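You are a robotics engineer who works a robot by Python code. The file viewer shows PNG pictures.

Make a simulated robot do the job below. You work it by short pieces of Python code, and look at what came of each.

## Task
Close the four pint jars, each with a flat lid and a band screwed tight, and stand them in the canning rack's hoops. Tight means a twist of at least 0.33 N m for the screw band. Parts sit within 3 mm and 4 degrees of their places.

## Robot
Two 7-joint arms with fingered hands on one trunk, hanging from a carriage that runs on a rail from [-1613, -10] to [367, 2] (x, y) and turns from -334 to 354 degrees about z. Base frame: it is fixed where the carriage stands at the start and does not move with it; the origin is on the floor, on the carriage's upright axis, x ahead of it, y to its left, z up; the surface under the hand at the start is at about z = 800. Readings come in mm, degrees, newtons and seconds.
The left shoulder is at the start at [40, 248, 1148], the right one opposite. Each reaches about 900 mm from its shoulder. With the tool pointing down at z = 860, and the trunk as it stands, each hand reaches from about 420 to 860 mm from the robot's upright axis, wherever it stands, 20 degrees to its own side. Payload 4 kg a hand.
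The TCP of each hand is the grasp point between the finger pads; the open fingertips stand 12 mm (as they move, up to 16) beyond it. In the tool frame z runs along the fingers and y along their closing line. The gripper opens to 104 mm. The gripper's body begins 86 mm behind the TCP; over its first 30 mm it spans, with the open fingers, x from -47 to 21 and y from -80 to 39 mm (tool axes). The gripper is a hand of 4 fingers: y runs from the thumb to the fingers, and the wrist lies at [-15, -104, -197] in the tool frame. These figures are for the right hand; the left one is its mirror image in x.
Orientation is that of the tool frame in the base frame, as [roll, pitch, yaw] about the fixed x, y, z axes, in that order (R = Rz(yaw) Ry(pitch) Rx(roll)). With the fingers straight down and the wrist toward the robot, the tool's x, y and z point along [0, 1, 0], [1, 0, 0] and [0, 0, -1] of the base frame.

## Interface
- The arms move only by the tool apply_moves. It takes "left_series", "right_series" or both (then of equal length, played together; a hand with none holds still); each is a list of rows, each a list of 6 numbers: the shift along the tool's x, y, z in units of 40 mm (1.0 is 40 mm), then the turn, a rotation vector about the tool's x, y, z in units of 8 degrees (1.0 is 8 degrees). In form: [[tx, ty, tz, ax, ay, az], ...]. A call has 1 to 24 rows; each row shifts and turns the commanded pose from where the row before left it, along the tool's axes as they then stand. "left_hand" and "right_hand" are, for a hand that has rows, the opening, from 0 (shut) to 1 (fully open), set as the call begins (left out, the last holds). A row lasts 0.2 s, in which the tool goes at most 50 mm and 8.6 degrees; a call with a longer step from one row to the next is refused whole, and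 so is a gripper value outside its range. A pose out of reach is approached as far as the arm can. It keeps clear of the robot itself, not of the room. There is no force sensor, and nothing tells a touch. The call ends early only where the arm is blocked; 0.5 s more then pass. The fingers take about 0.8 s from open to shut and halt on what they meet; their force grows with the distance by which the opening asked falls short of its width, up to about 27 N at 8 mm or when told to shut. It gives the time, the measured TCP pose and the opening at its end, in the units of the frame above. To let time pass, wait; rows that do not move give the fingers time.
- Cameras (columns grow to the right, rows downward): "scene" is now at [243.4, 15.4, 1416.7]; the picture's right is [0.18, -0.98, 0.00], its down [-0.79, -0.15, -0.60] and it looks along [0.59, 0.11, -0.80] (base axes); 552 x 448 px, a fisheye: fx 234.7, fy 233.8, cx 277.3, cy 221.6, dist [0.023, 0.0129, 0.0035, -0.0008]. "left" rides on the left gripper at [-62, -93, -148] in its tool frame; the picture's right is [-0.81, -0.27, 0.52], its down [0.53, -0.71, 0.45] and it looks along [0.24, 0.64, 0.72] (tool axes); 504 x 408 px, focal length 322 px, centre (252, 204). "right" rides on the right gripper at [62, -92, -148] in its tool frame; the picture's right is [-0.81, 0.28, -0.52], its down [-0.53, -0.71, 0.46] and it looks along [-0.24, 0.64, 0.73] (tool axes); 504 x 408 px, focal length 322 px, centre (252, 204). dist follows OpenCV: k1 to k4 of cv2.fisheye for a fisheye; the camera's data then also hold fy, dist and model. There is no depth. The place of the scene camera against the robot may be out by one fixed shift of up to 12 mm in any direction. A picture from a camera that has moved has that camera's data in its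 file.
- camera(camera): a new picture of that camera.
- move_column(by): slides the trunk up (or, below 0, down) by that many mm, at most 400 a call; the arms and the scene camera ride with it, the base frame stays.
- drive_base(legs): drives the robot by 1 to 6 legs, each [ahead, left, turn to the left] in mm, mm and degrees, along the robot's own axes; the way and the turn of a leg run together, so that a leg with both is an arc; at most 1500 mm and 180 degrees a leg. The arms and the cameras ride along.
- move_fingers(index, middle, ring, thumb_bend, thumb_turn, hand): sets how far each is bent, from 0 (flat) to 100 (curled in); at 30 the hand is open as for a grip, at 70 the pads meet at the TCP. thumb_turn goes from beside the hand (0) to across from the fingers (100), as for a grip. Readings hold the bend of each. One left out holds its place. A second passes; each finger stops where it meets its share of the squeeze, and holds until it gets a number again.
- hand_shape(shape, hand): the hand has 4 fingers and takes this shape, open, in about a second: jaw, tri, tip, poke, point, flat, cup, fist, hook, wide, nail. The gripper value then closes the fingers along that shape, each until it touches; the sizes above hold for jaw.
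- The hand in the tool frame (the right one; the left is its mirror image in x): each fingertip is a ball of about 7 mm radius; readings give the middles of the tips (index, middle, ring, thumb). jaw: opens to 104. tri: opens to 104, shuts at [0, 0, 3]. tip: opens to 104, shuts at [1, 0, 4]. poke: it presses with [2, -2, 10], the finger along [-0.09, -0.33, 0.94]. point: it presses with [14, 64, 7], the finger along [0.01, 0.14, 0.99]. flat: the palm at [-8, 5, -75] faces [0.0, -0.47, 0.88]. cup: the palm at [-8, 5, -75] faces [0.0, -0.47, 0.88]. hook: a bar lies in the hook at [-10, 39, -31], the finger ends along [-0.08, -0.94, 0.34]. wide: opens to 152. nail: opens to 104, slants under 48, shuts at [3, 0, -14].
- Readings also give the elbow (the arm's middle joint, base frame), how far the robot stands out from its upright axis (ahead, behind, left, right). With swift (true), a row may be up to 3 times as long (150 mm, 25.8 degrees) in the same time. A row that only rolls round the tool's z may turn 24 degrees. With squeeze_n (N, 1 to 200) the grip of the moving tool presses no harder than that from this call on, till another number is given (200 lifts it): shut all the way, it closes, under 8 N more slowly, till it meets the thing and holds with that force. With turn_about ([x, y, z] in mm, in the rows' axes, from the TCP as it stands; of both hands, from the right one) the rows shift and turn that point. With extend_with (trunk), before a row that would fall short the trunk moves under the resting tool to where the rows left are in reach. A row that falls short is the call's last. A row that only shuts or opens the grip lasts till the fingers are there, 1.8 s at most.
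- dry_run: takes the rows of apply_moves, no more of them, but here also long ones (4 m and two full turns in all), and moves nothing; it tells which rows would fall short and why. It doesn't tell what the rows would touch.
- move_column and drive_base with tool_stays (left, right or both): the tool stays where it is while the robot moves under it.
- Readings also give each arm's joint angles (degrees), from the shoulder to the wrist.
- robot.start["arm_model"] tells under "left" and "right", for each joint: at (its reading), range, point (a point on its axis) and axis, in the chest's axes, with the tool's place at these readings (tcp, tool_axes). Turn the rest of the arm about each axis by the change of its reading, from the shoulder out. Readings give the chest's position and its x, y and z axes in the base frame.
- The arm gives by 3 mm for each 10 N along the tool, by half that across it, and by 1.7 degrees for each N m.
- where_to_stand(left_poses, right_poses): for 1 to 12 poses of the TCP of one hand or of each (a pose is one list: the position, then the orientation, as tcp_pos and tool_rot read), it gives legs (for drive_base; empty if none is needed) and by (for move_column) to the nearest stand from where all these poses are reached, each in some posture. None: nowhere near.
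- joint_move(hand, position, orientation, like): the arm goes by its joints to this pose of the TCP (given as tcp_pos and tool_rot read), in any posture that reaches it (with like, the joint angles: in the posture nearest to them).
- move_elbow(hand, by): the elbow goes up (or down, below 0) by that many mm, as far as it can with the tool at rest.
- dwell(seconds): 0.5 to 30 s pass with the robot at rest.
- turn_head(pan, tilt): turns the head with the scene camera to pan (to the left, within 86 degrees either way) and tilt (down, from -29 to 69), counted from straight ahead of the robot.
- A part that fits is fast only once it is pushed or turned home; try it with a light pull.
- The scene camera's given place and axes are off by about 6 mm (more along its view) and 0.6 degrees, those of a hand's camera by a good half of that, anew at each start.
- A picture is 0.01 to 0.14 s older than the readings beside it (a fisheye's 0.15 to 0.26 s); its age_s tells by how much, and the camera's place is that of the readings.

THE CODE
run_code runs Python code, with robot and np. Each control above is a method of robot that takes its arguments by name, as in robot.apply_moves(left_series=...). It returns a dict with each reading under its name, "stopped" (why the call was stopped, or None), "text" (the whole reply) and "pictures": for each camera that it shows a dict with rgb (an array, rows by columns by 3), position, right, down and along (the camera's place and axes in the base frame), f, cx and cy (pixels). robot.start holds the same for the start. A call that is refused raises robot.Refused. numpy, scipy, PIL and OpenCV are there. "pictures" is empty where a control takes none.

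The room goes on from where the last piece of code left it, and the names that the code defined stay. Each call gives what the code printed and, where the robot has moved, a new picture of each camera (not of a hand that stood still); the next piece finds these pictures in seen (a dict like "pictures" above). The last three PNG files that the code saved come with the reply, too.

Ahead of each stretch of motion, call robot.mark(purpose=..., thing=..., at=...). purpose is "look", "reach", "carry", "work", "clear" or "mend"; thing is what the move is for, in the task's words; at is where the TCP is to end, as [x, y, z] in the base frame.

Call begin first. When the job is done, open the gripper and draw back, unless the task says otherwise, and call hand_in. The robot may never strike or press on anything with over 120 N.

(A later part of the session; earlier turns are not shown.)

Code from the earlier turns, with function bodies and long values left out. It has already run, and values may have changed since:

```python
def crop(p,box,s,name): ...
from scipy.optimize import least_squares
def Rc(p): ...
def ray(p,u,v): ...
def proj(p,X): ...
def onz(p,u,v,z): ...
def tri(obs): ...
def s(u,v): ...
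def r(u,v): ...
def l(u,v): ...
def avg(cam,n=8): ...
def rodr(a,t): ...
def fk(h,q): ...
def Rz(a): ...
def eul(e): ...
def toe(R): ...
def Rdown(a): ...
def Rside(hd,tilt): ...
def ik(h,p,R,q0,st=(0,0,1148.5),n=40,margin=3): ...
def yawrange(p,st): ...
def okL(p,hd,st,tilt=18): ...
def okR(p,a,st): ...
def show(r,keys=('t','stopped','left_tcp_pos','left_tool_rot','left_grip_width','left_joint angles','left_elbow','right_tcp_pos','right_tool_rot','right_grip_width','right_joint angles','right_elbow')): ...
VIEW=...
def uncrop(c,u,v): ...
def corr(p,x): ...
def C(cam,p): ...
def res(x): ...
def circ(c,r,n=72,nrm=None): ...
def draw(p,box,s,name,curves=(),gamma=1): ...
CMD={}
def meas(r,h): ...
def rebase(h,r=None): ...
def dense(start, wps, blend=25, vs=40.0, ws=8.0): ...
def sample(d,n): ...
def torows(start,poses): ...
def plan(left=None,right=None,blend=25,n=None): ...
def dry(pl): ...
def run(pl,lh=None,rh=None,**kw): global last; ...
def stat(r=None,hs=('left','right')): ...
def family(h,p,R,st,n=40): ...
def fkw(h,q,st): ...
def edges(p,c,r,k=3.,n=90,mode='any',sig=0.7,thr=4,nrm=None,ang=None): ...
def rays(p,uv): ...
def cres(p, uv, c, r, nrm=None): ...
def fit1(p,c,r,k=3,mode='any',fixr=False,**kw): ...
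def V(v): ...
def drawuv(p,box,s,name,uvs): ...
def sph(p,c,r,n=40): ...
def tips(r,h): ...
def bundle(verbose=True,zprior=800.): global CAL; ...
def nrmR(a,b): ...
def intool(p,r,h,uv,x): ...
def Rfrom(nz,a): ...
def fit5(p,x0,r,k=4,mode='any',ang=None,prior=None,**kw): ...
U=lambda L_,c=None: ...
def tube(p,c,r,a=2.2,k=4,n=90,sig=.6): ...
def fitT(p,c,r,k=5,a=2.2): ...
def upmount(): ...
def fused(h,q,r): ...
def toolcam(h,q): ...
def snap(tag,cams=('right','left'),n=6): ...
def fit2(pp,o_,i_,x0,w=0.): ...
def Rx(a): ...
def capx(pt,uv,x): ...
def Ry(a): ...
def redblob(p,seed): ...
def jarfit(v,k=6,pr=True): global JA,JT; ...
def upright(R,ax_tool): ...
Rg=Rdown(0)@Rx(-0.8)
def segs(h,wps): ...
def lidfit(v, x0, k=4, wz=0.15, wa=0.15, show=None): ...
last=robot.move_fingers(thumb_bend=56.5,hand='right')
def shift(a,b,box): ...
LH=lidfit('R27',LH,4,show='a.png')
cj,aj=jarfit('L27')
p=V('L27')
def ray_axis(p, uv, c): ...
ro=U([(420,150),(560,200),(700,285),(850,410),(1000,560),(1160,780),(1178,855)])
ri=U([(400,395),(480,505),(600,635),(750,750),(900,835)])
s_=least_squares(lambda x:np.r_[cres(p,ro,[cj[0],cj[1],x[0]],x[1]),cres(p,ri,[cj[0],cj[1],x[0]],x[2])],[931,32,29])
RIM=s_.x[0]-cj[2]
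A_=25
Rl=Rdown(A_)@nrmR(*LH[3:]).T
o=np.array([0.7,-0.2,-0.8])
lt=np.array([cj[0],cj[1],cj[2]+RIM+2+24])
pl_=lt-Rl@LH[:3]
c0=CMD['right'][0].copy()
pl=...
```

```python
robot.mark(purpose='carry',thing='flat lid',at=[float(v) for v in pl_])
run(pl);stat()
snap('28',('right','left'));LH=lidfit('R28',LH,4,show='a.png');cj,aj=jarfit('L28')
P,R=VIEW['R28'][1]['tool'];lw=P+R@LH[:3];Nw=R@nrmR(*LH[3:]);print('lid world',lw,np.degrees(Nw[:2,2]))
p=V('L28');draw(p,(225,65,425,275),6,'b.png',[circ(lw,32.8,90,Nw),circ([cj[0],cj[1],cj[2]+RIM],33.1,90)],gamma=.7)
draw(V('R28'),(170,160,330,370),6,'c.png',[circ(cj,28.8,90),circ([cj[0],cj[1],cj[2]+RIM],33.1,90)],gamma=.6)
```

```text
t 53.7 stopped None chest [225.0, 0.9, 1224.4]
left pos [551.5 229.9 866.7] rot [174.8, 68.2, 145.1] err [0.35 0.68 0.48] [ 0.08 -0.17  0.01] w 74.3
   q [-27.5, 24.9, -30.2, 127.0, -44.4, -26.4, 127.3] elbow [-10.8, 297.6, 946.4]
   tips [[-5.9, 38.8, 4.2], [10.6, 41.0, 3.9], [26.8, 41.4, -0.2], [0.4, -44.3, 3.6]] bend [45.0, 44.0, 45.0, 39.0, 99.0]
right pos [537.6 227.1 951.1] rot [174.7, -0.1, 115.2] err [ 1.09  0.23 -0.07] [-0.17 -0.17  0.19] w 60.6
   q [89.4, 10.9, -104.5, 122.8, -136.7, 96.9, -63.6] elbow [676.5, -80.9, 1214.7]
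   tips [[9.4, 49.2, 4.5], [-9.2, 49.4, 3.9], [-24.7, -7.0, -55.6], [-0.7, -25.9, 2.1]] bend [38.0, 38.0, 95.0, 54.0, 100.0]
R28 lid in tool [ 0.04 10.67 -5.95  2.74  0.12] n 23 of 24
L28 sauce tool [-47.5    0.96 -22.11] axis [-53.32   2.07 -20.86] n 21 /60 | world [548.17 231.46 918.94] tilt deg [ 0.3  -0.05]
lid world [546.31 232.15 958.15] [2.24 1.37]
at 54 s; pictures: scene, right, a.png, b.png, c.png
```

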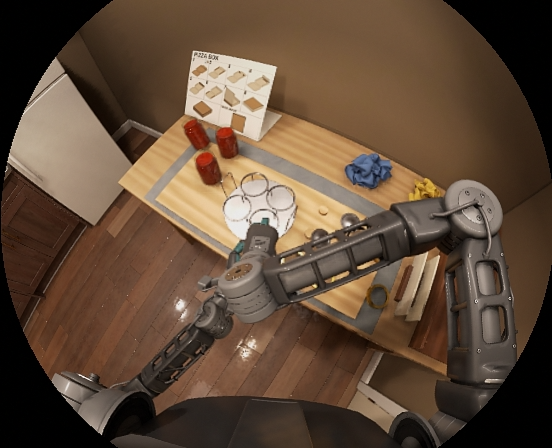

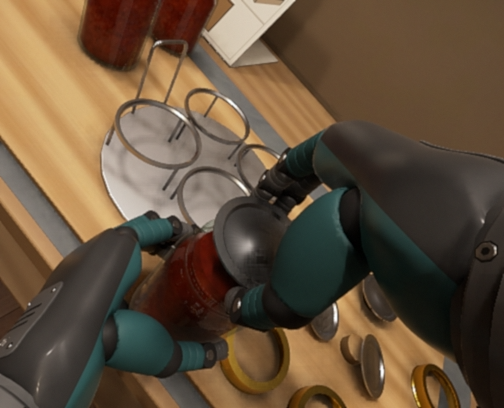

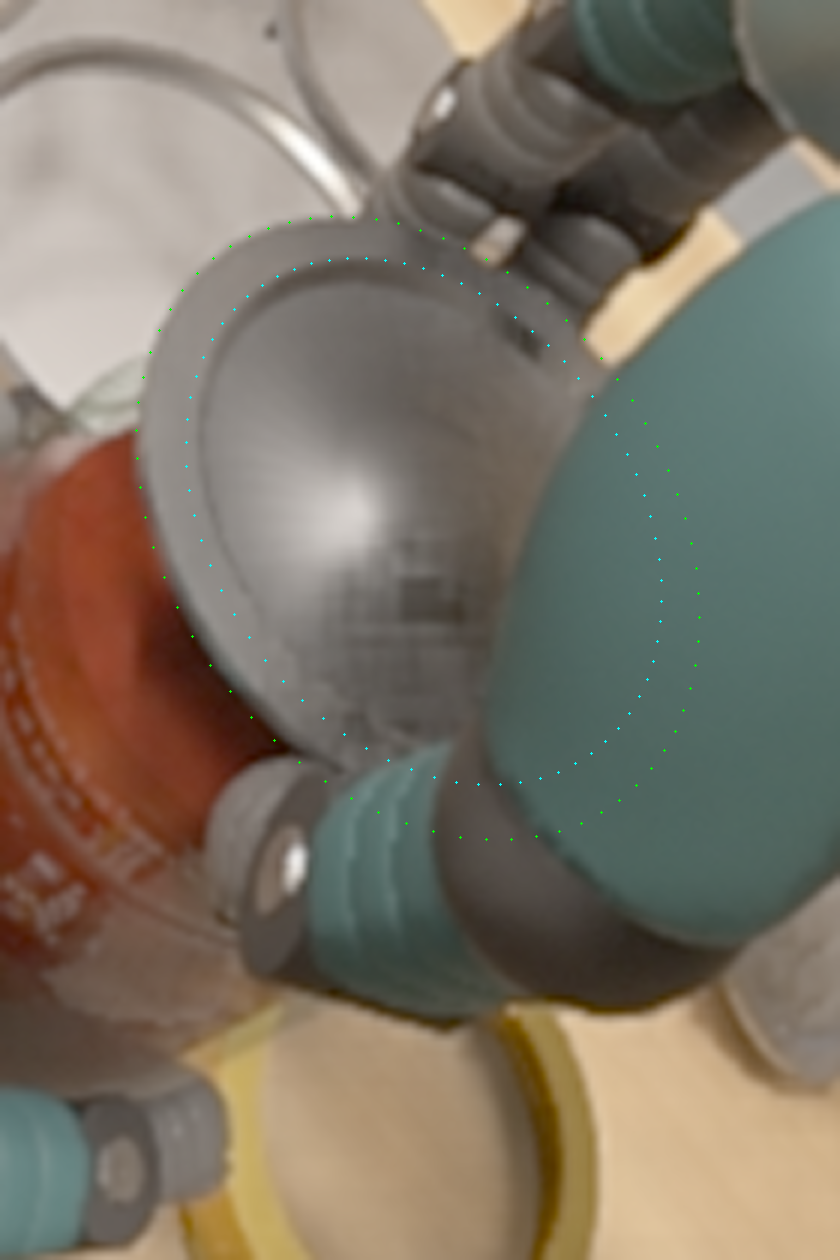

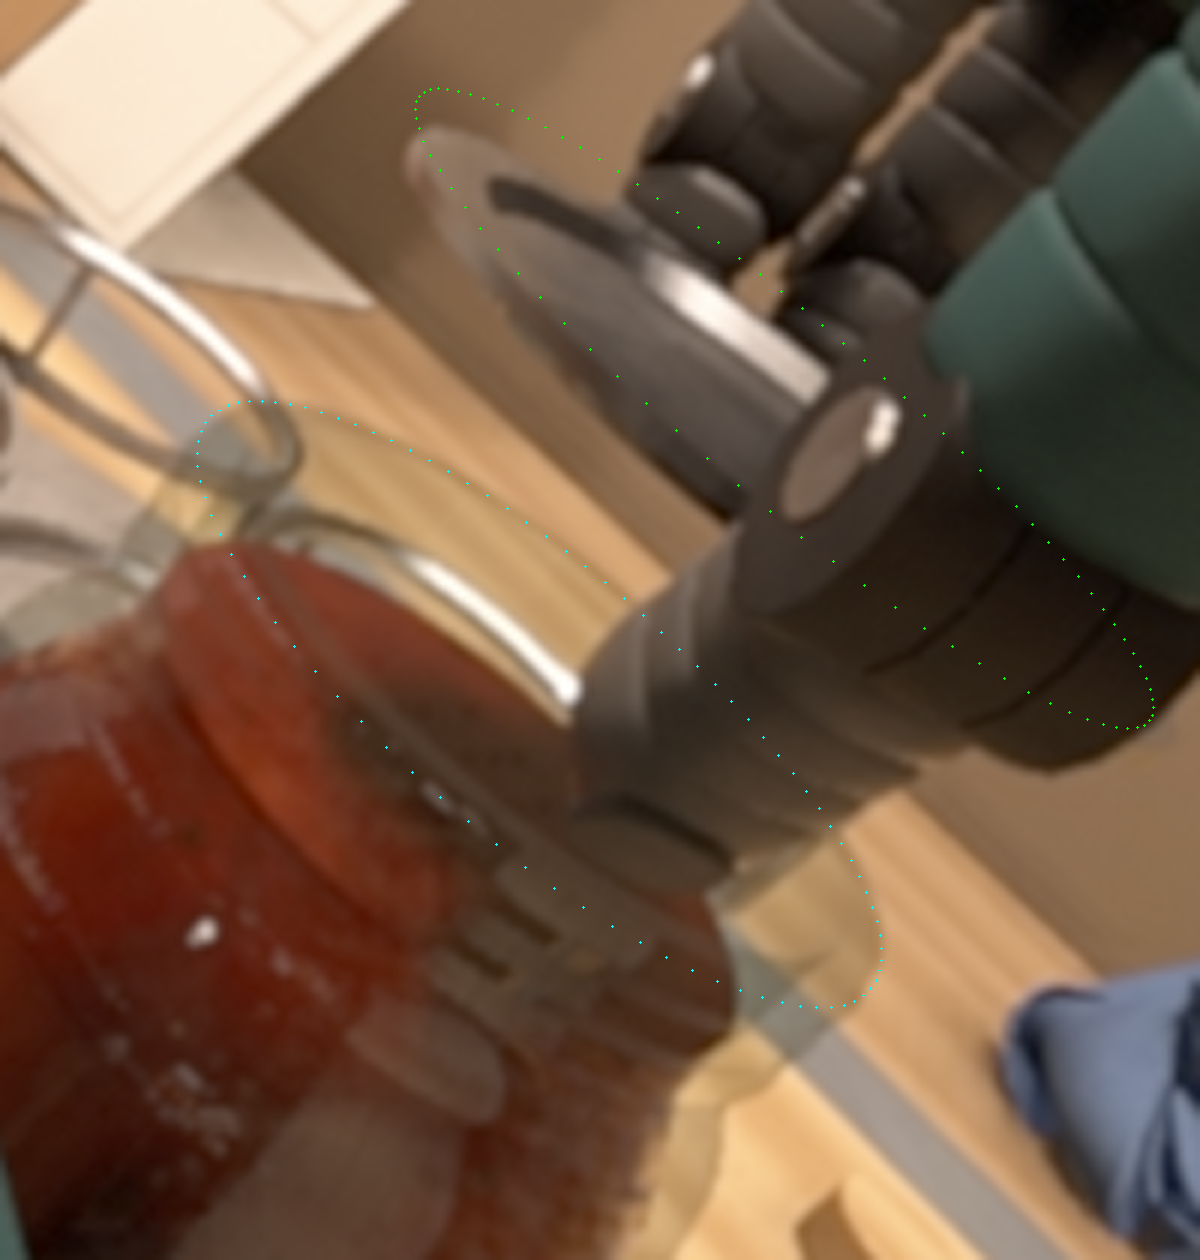

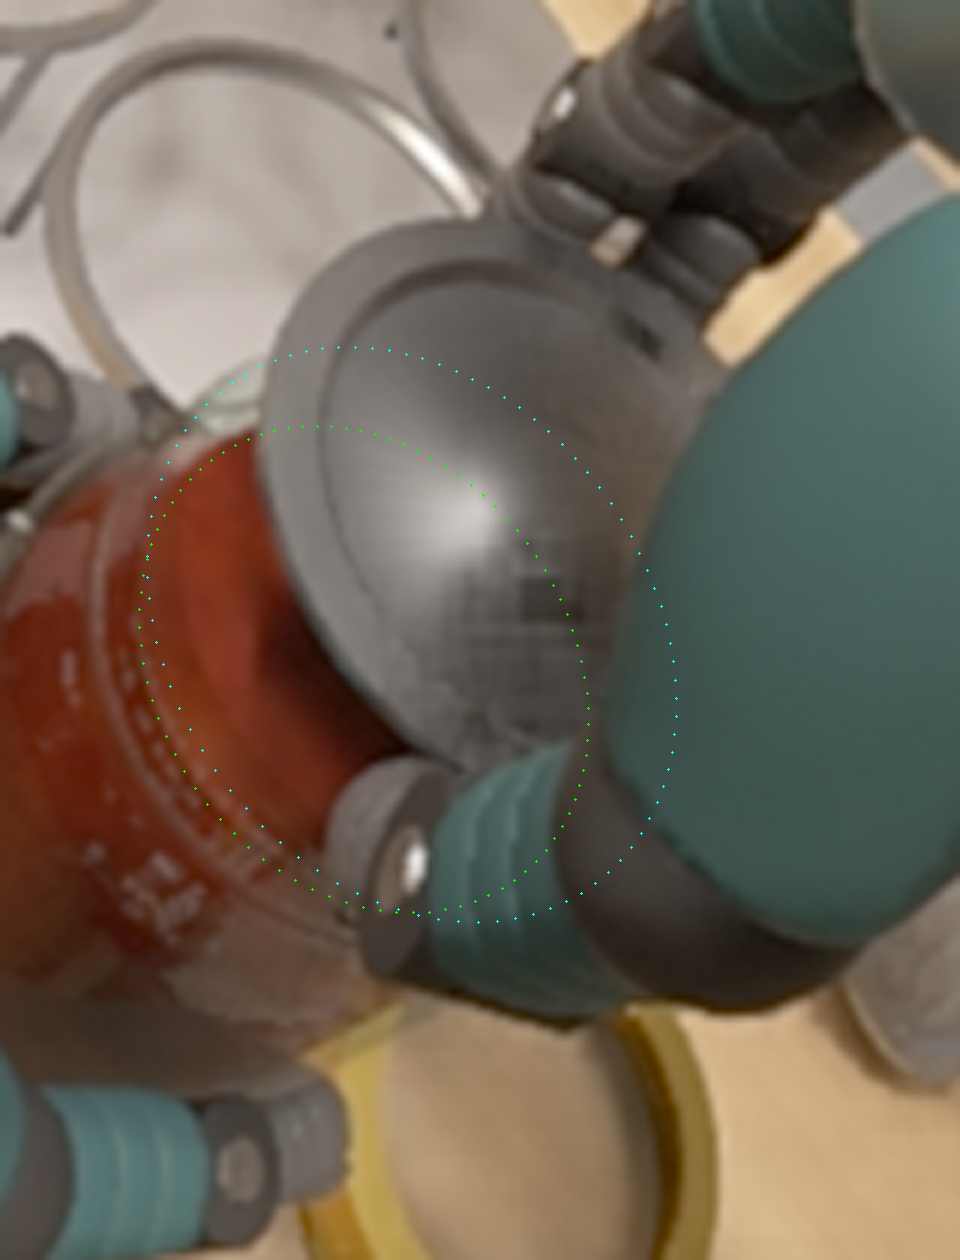

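```python
pL=V('L28');pR=V('R28')
lL=U([(430,126),(470,133),(530,168),(640,218),(720,275),(800,335),(412,148),(440,205),(510,290),(600,385),(740,500)],(225,65,6))
lR=U([(330,216),(260,230),(200,270),(155,340),(142,430),(152,510),(184,590),(244,678),(330,760),(420,228),(500,265),(580,330),(612,370)],(190,160,6))
def stereo(sets,x0):
    s_=least_squares(lambda x:np.concatenate([cres(p,uv,x[:3],r,nrmR(*x[3:5])) for p,uv,r in sets]),x0,loss='soft_l1',f_scale=.5);return s_.x,np.sqrt(np.mean(s_.fun**2))
xs,e=stereo([(pL,lL,32.8),(pR,lR,32.8)],[548,231,956,0,0]);print('stereo',xs,e)
print('left only',stereo([(pL,lL,32.8)],xs),'right only',stereo([(pR,lR,32.8)],xs))
print('pred from R27',P+R@np.array([-0.67,12.55,-5.19]))
print('in tool',R.T@(xs[:3]-P))
draw(pL,(225,65,425,275),6,'b.png',[circ(xs[:3],32.8,90,nrmR(*xs[3:])),circ(xs[:3],27.8,90,nrmR(*xs[3:]))],gamma=.6)
draw(pR,(160,190,300,340),8,'a.png',[circ(xs[:3],32.8,90,nrmR(*xs[3:])),circ([548.5,231.1,919],28.8,90),circ([548.5,231.1,930.7],29.2,90)],gamma=.6)
```

```text
stereo [549.27 232.6  956.55  -0.59  -1.87] 0.4653151871731928
left only (array([545.07, 230.13, 957.3 ,  -0.74,  -1.75]), np.float64(0.5016853050450534)) right only (array([549.12, 232.75, 956.6 ,  -0.41,  -1.67]), np.float64(0.1637351997362534))
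pred from R27 [548.36 232.34 957.57]
in tool [-0.83 13.37 -4.09]
at 54 s; pictures: b.png, a.png
```

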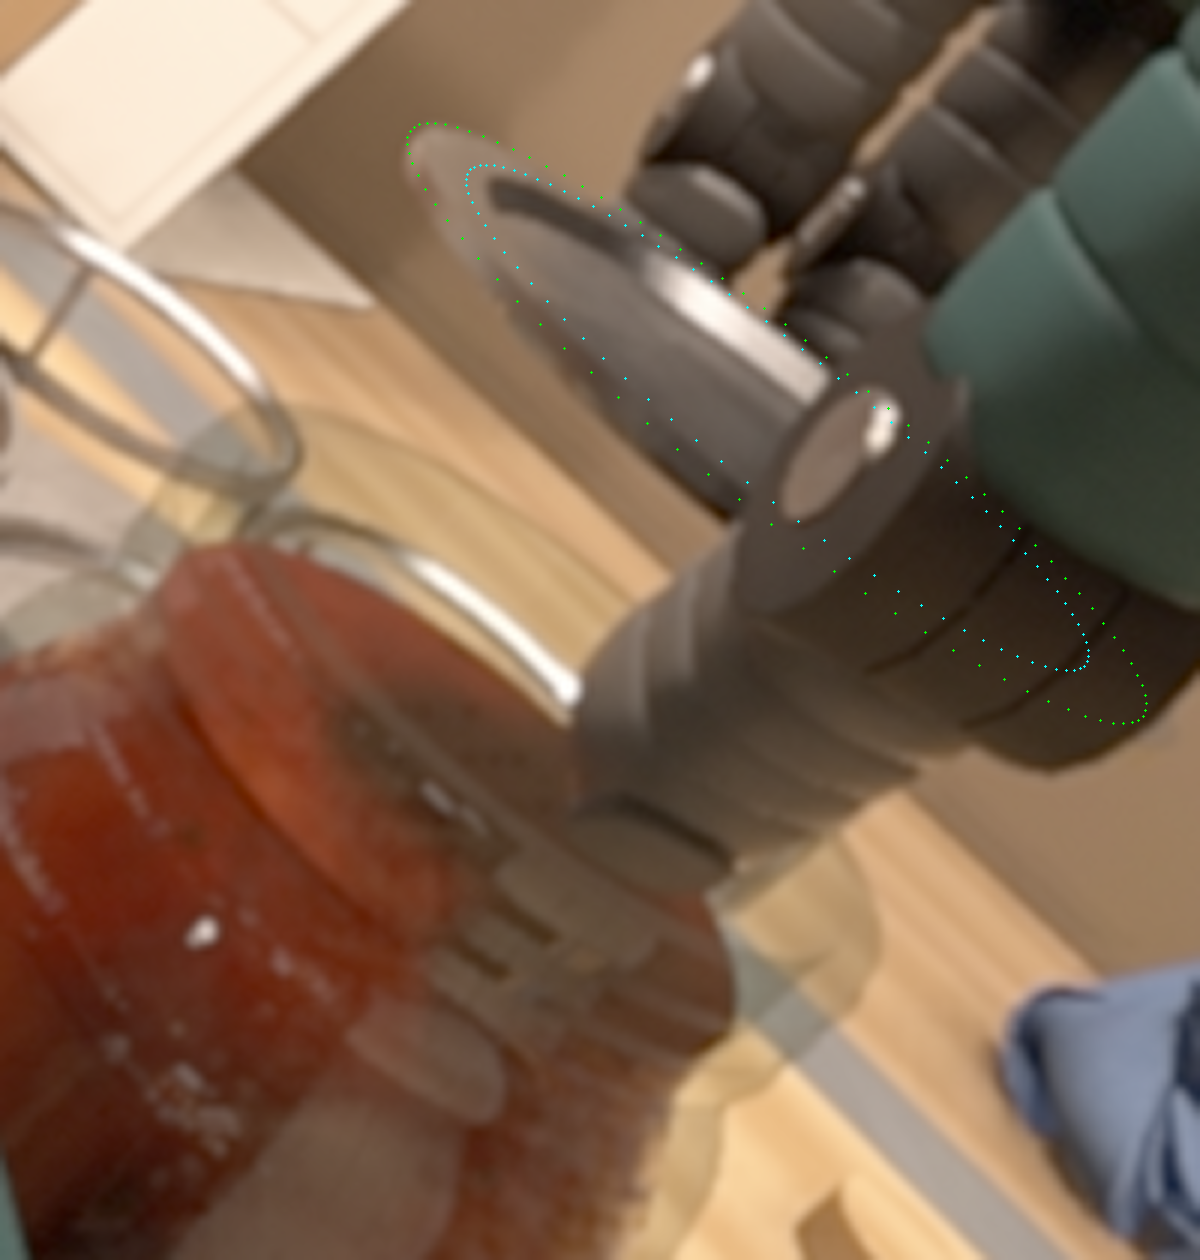

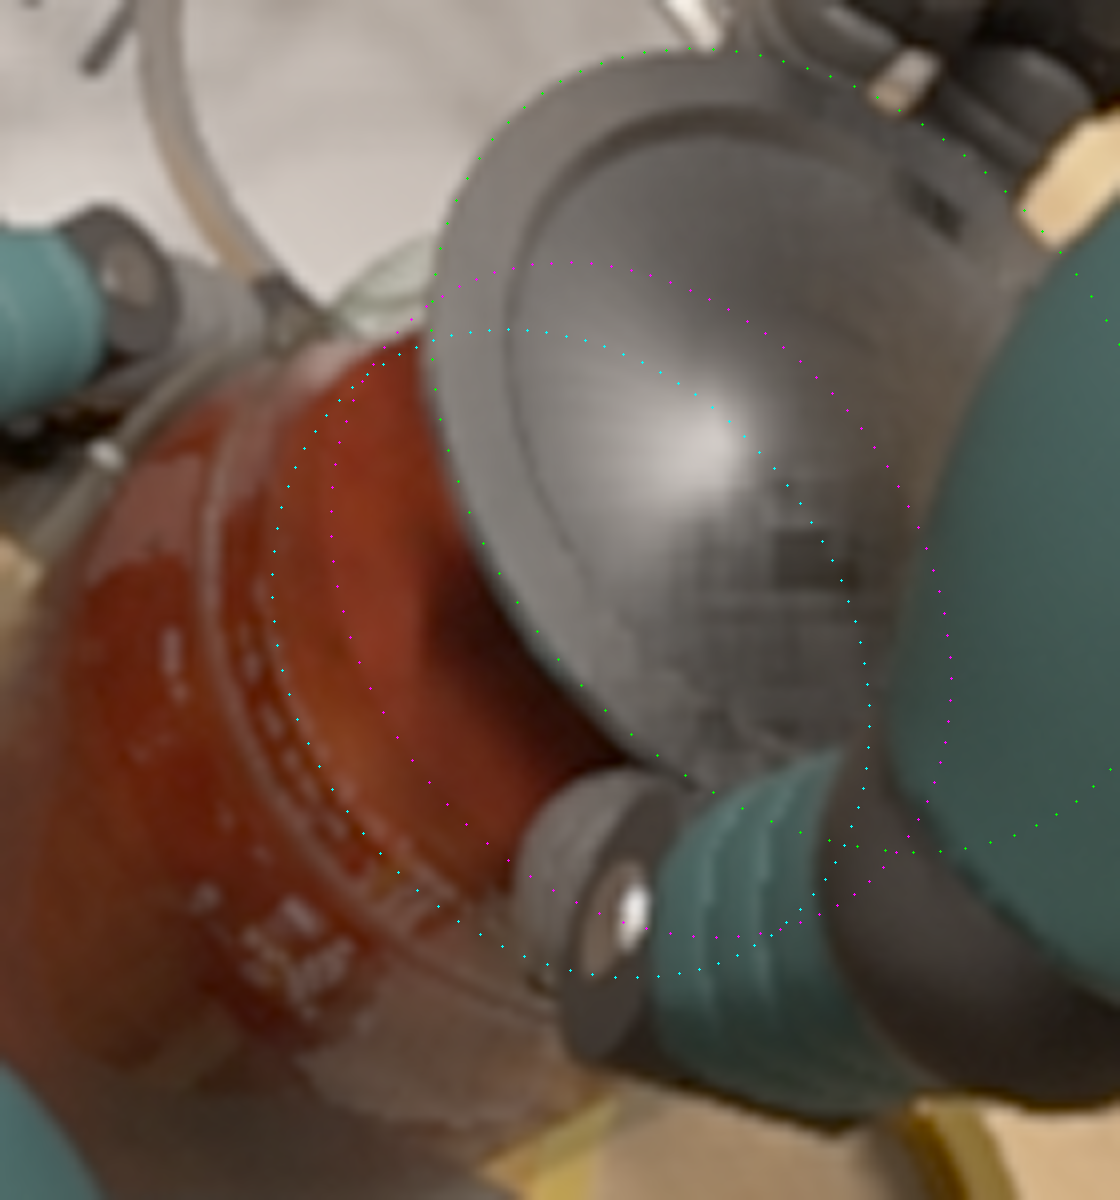

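```python
JC=np.array([548.6,231.2]);ZR=930.8
def clr(P,R,T):
    Tw=P+np.array(T)[[0,1,3]]@R.T;rr=np.hypot(*(Tw[:,:2]-JC).T)
    return np.c_[rr,Tw[:,2]-ZR,np.hypot(np.maximum(rr-33.1,0),np.maximum(Tw[:,2]-ZR,0))-7]
P,R=VIEW['R28'][1]['tool'];o=P-CMD['right'][0];LH=np.r_[R.T@(xs[:3]-P),3.4,0];T=last['right_fingertips']
R2=Rdown(25)@Rx(-1.7);P2=np.r_[JC+[.3,.15],945.5]-R2@LH[:3];print(clr(P2,R2,T))
robot.mark(purpose='carry',thing='flat lid',at=[float(v) for v in P2])
run({'right':segs('right',[(P2-o+[0,0,6],R2,2),(P2-o,R2,2)])});stat(hs=('right',))
snap('29',('right','left'));P,R=VIEW['R29'][1]['tool'];print(clr(P,R,last['right_fingertips']))
lw=P+R@LH[:3];Nw=R@nrmR(*LH[3:]);print(lw)
draw(V('L29'),(225,85,425,275),6,'b.png',[circ(lw,32.8,90,Nw),circ([*JC,ZR],33.1,90)],gamma=.6)
draw(V('R29'),(160,190,300,340),8,'a.png',[circ(lw,32.8,90,Nw),circ([*JC,ZR],33.1,90)],gamma=.6)
```

```text
[[37.81  7.18  1.59]
 [37.53  7.78  1.95]
 [38.74  7.35  2.26]]
t 55.1 stopped None chest [224.9, 1.0, 1224.4]
right pos [536.7 225.6 940.8] rot [178.0, -0.4, 115.2] err [ 0.85  0.07 -0.15] [ 0.49 -0.1   0.2 ] w 60.4
   q [88.3, 11.8, -104.1, 121.7, -134.9, 94.7, -64.9] elbow [677.5, -88.4, 1207.8]
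   tips [[9.4, 49.2, 4.5], [-9.2, 49.4, 3.9], [-24.7, -7.0, -55.6], [-0.3, -25.9, 2.2]] bend [38.0, 38.0, 95.0, 54.0, 100.0]
[[37.43  7.3   1.49]
 [37.33  7.79  1.87]
 [39.03  6.85  2.05]]
[548.78 230.82 945.34]
at 55 s; pictures: scene, right, b.png, a.png
```

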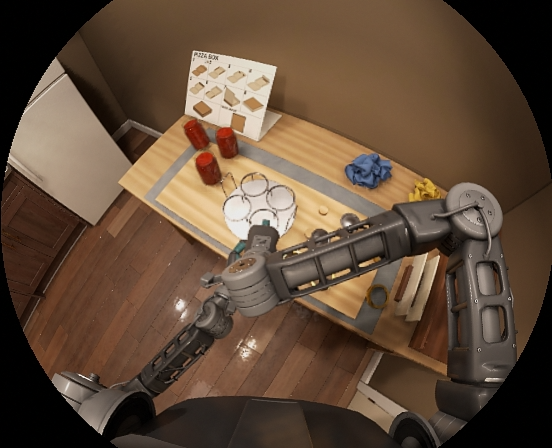

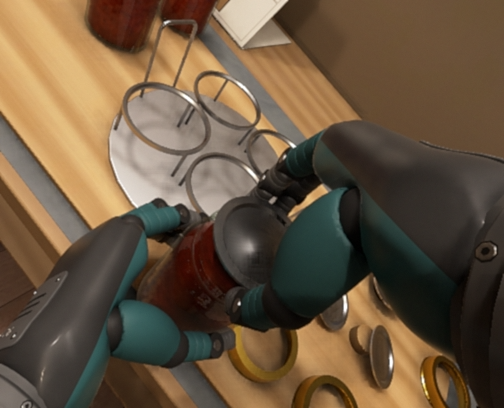

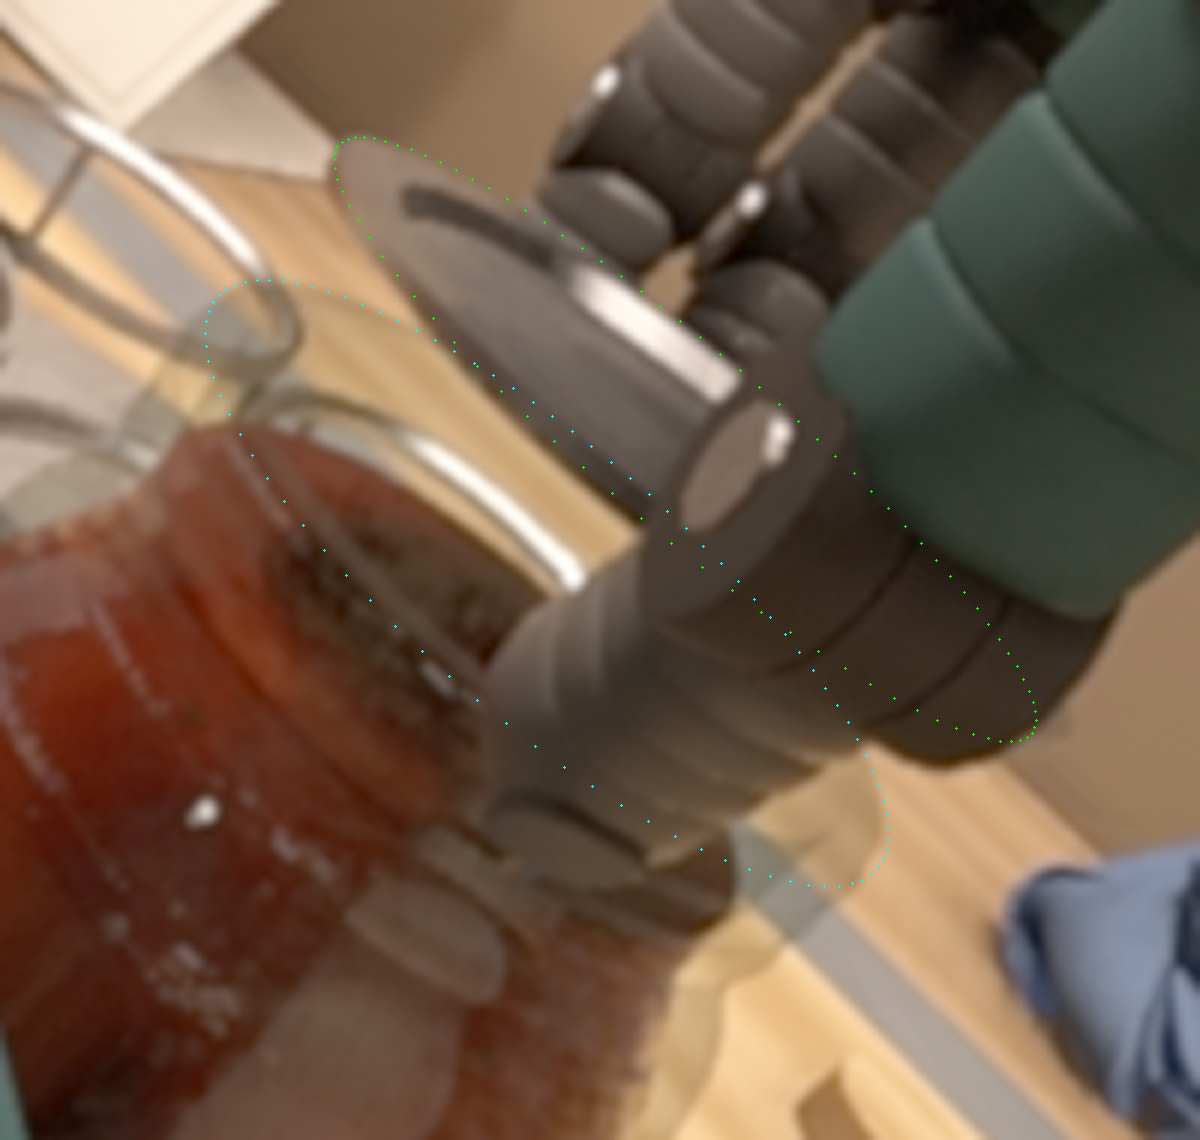

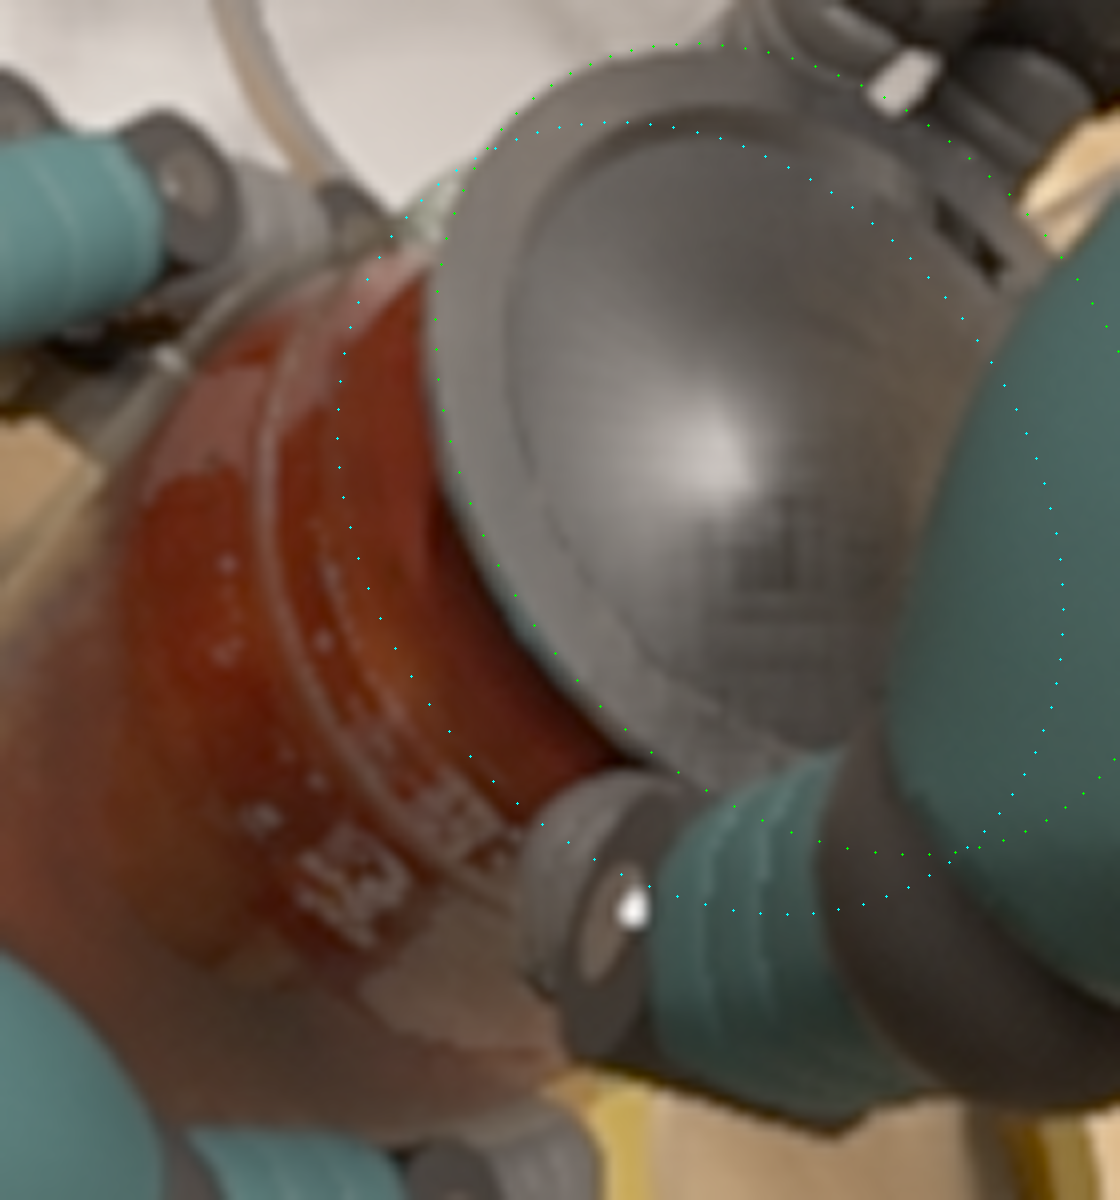

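```python
yd=R2[:,1]*[1,1,0]
run({'right':segs('right',[(CMD['right'][0]+1.3*yd+[0,0,-1.5],R2,1)])})
last=robot.move_fingers(thumb_bend=54.5,hand='right');stat(hs=('right',))
snap('30',('right','left'));P,R=VIEW['R30'][1]['tool'];print(clr(P,R,last['right_fingertips']))
lw=P+R@LH[:3];Nw=R@nrmR(*LH[3:]);print(lw)
draw(V('L30'),(225,85,425,275),6,'b.png',[circ(lw,32.8,90,Nw),circ([*JC,ZR],33.1,90)],gamma=.6)
draw(V('R30'),(160,190,300,340),8,'a.png',[circ(lw,32.8,90,Nw),circ([*JC,ZR],33.1,90)],gamma=.6)
```

```text
t 56.8 stopped None chest [224.9, 1.0, 1224.3]
right pos [538.2 226.5 938.7] rot [178.0, -0.3, 115.1] err [ 1.18  0.42 -0.75] [ 0.4  -0.14  0.1 ] w 63.9
   q [88.2, 11.9, -104.3, 121.4, -135.0, 94.4, -65.1] elbow [677.8, -89.5, 1207.2]
   tips [[9.4, 49.2, 4.5], [-9.2, 49.4, 3.9], [-24.7, -7.0, -55.6], [-1.0, -29.2, 3.2]] bend [38.0, 38.0, 95.0, 50.0, 100.0]
[[38.08  5.38  0.33]
 [37.9   5.88  0.59]
 [41.66  3.87  2.39]]
[549.28 231.24 943.45]
at 57 s; pictures: scene, right, b.png, a.png
```

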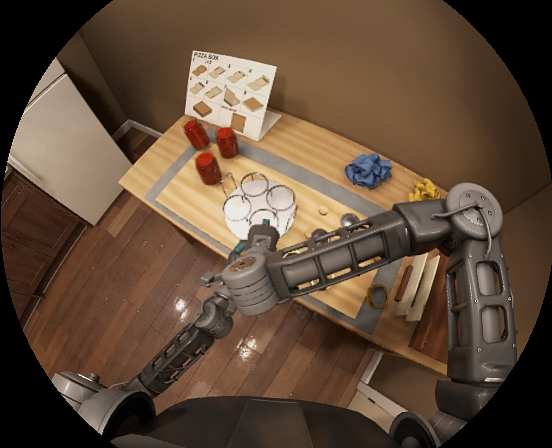

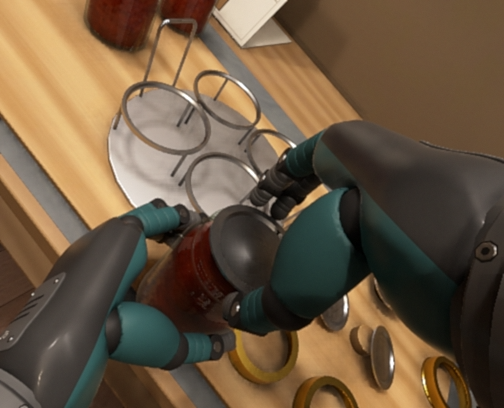

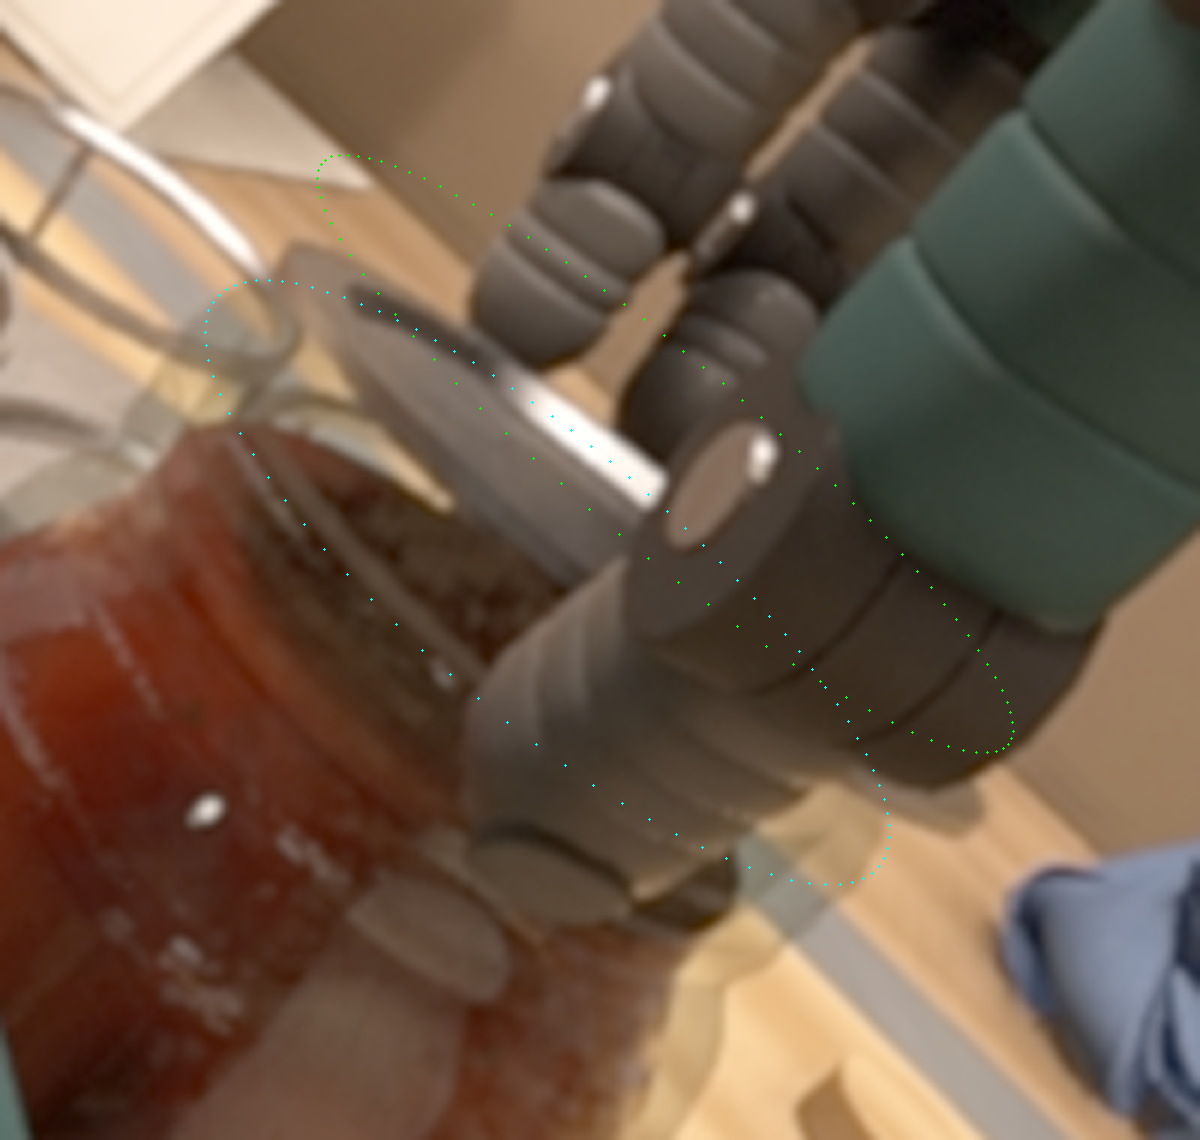

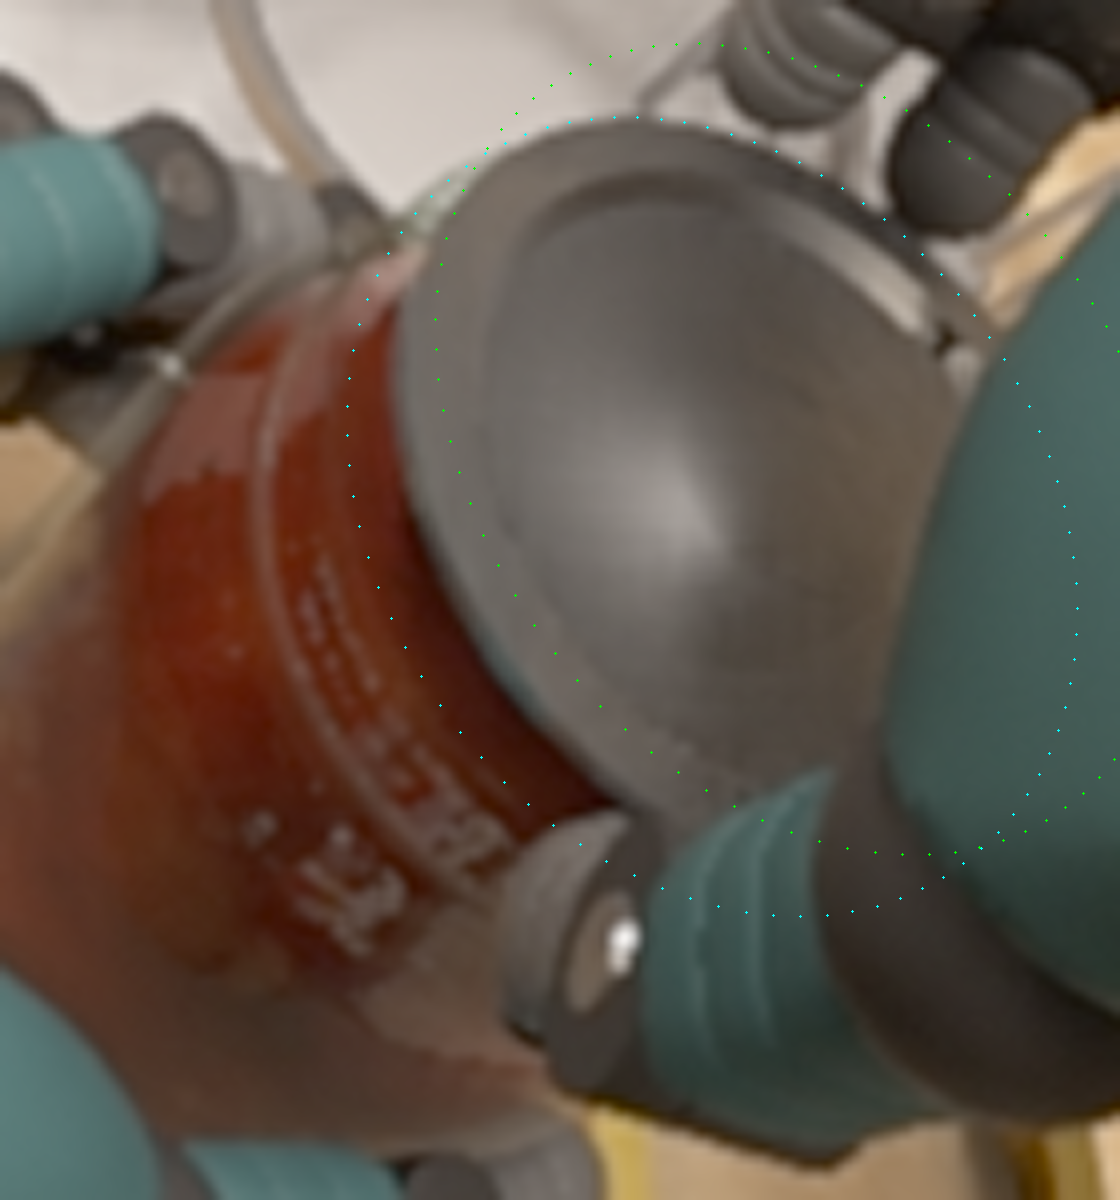

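```python
pL=V('L30');pR=V('R30')
lR=U([(620,117),(540,135),(470,185),(420,270),(402,370),(415,480),(455,590),(530,700),(640,800),(720,130),(820,175),(920,255),(990,330)],(160,190,8))
lL=U([(295,242),(330,252),(400,290),(470,335),(600,425),(665,475),(283,262),(330,335),(420,440),(580,570),(982,810),(965,835)],(225,85,6))
xs,e=stereo([(pL,lL,32.8),(pR,lR,32.8)],[548,231,938,-3,8]);print('stereo',xs,e)
print('right only',stereo([(pR,lR,32.8)],xs))
E_=circ(xs[:3],33.1,360,nrmR(*xs[3:]));lo=E_[E_[:,2].argmin()];hi=E_[E_[:,2].argmax()];print(lo,np.hypot(*(lo[:2]-JC)),hi,np.hypot(*(hi[:2]-JC)))
print(jarfit('L30'))
draw(pL,(225,85,425,275),6,'b.png',[circ(xs[:3],32.8,90,nrmR(*xs[3:]))],gamma=.6)
```

```text
stereo [547.28 229.38 937.47  -2.84   6.75] 0.871665729014641
right only (array([553.26, 230.71, 929.56,  -0.55,   4.75]), np.float64(0.16731176336336387))
[577.5  242.21 933.25] 30.927071602192054 [517.06 216.55 941.69] 34.7742476098951
L30 sauce tool [-39.25  48.6  -23.64] axis [-51.22  16.35 -19.79] n 21 /60 | world [568.24 275.14 913.54] tilt deg [ 7.61 12.15]
(array([568.24, 275.14, 913.54]), array([0.13, 0.21, 0.97]))
at 57 s; pictures: b.png
```

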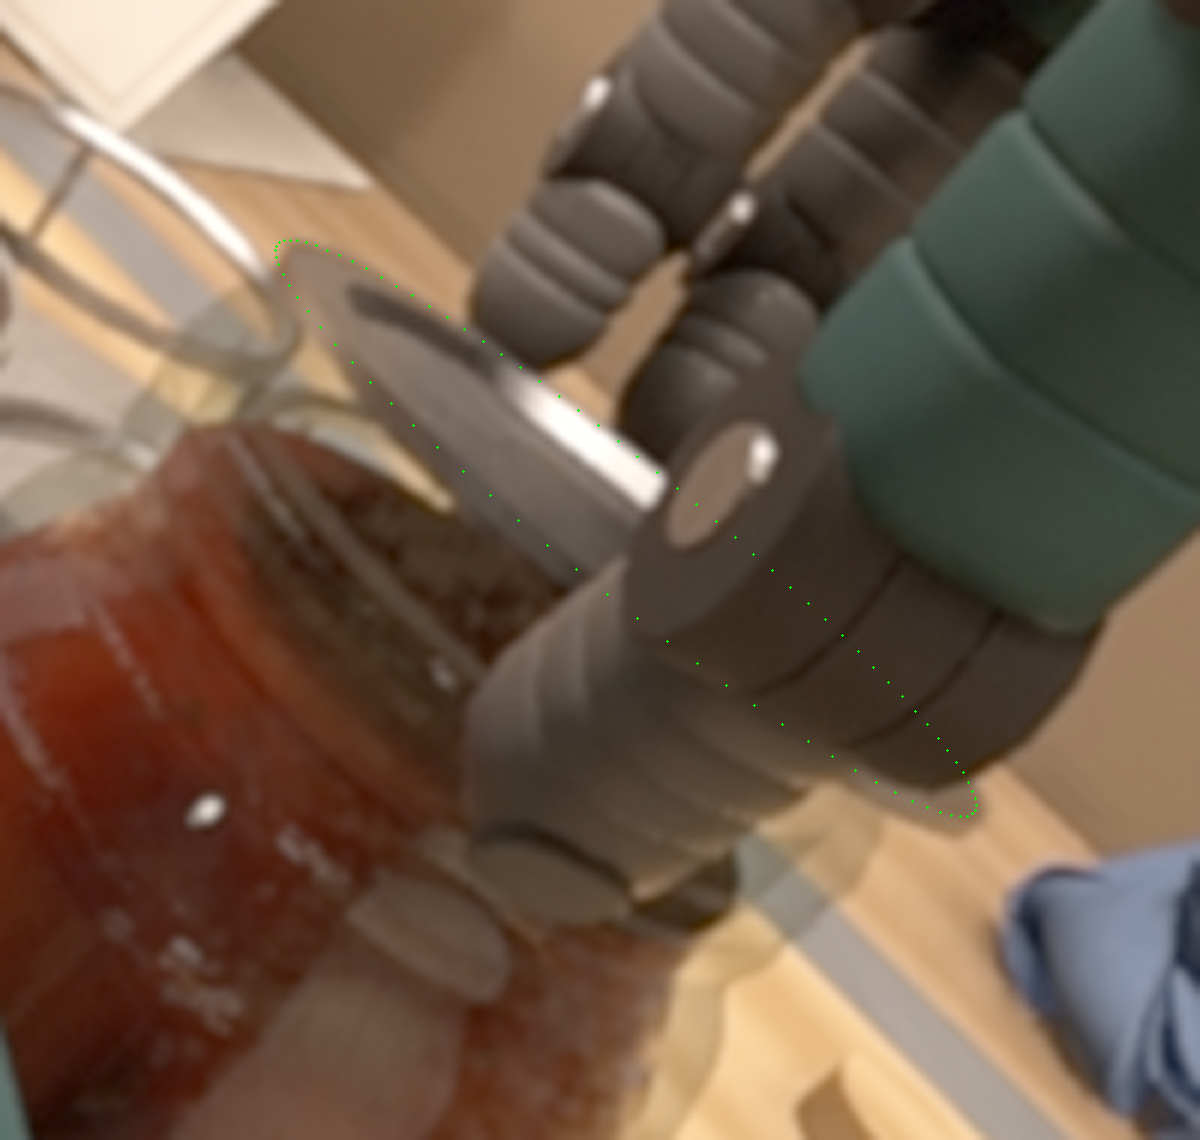

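```python
c0=CMD['right'][0].copy();d=np.r_[JC-xs[:2],0]*0.85;print(d)
robot.mark(purpose='carry',thing='flat lid',at=[float(v) for v in c0+d+[0,0,-9]])
run({'right':segs('right',[(c0+d,R2,2),(c0+d+[0,0,-9],R2,3)])});stat()
snap('31',('right','left'));P,R=VIEW['R31'][1]['tool'];print(clr(P,R,last['right_fingertips']))
draw(V('L31'),(225,85,425,275),6,'b.png',[circ([*JC,ZR+2],32.8,90),circ([*JC,ZR],33.1,90)],gamma=.6)
draw(V('R31'),(160,190,300,340),8,'a.png',[circ([*JC,ZR+2],32.8,90)],gamma=.6)
```

```text
[1.12 1.55 0.  ]
t 58.3 stopped None chest [224.9, 1.0, 1224.3]
left pos [551.5 230.  866.6] rot [174.3, 68.2, 144.6] err [0.35 0.78 0.38] [ 0.23 -0.28 -0.03] w 74.3
   q [-27.5, 24.9, -30.1, 127.0, -44.5, -26.4, 127.3] elbow [-10.8, 297.6, 946.4]
   tips [[-5.9, 38.8, 4.2], [10.6, 41.0, 3.9], [26.8, 41.4, -0.2], [0.4, -44.3, 3.6]] bend [45.0, 44.0, 45.0, 39.0, 99.0]
right pos [539.4 227.5 929.2] rot [178.0, -0.3, 115.1] err [ 1.26 -0.13 -1.25] [ 0.4  -0.14  0.1 ] w 66.3
   q [87.6, 11.5, -105.3, 120.6, -136.0, 93.7, -64.8] elbow [675.7, -88.1, 1207.0]
   tips [[9.4, 49.2, 4.5], [-9.2, 49.4, 3.9], [-24.7, -7.0, -55.6], [1.0, -31.5, 1.7]] bend [38.0, 38.0, 95.0, 50.0, 99.0]
[[40.34 -3.54  0.24]
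 [40.   -3.03 -0.1 ]
 [41.83 -3.58  1.73]]
at 58 s; pictures: scene, right, b.png, a.png
```

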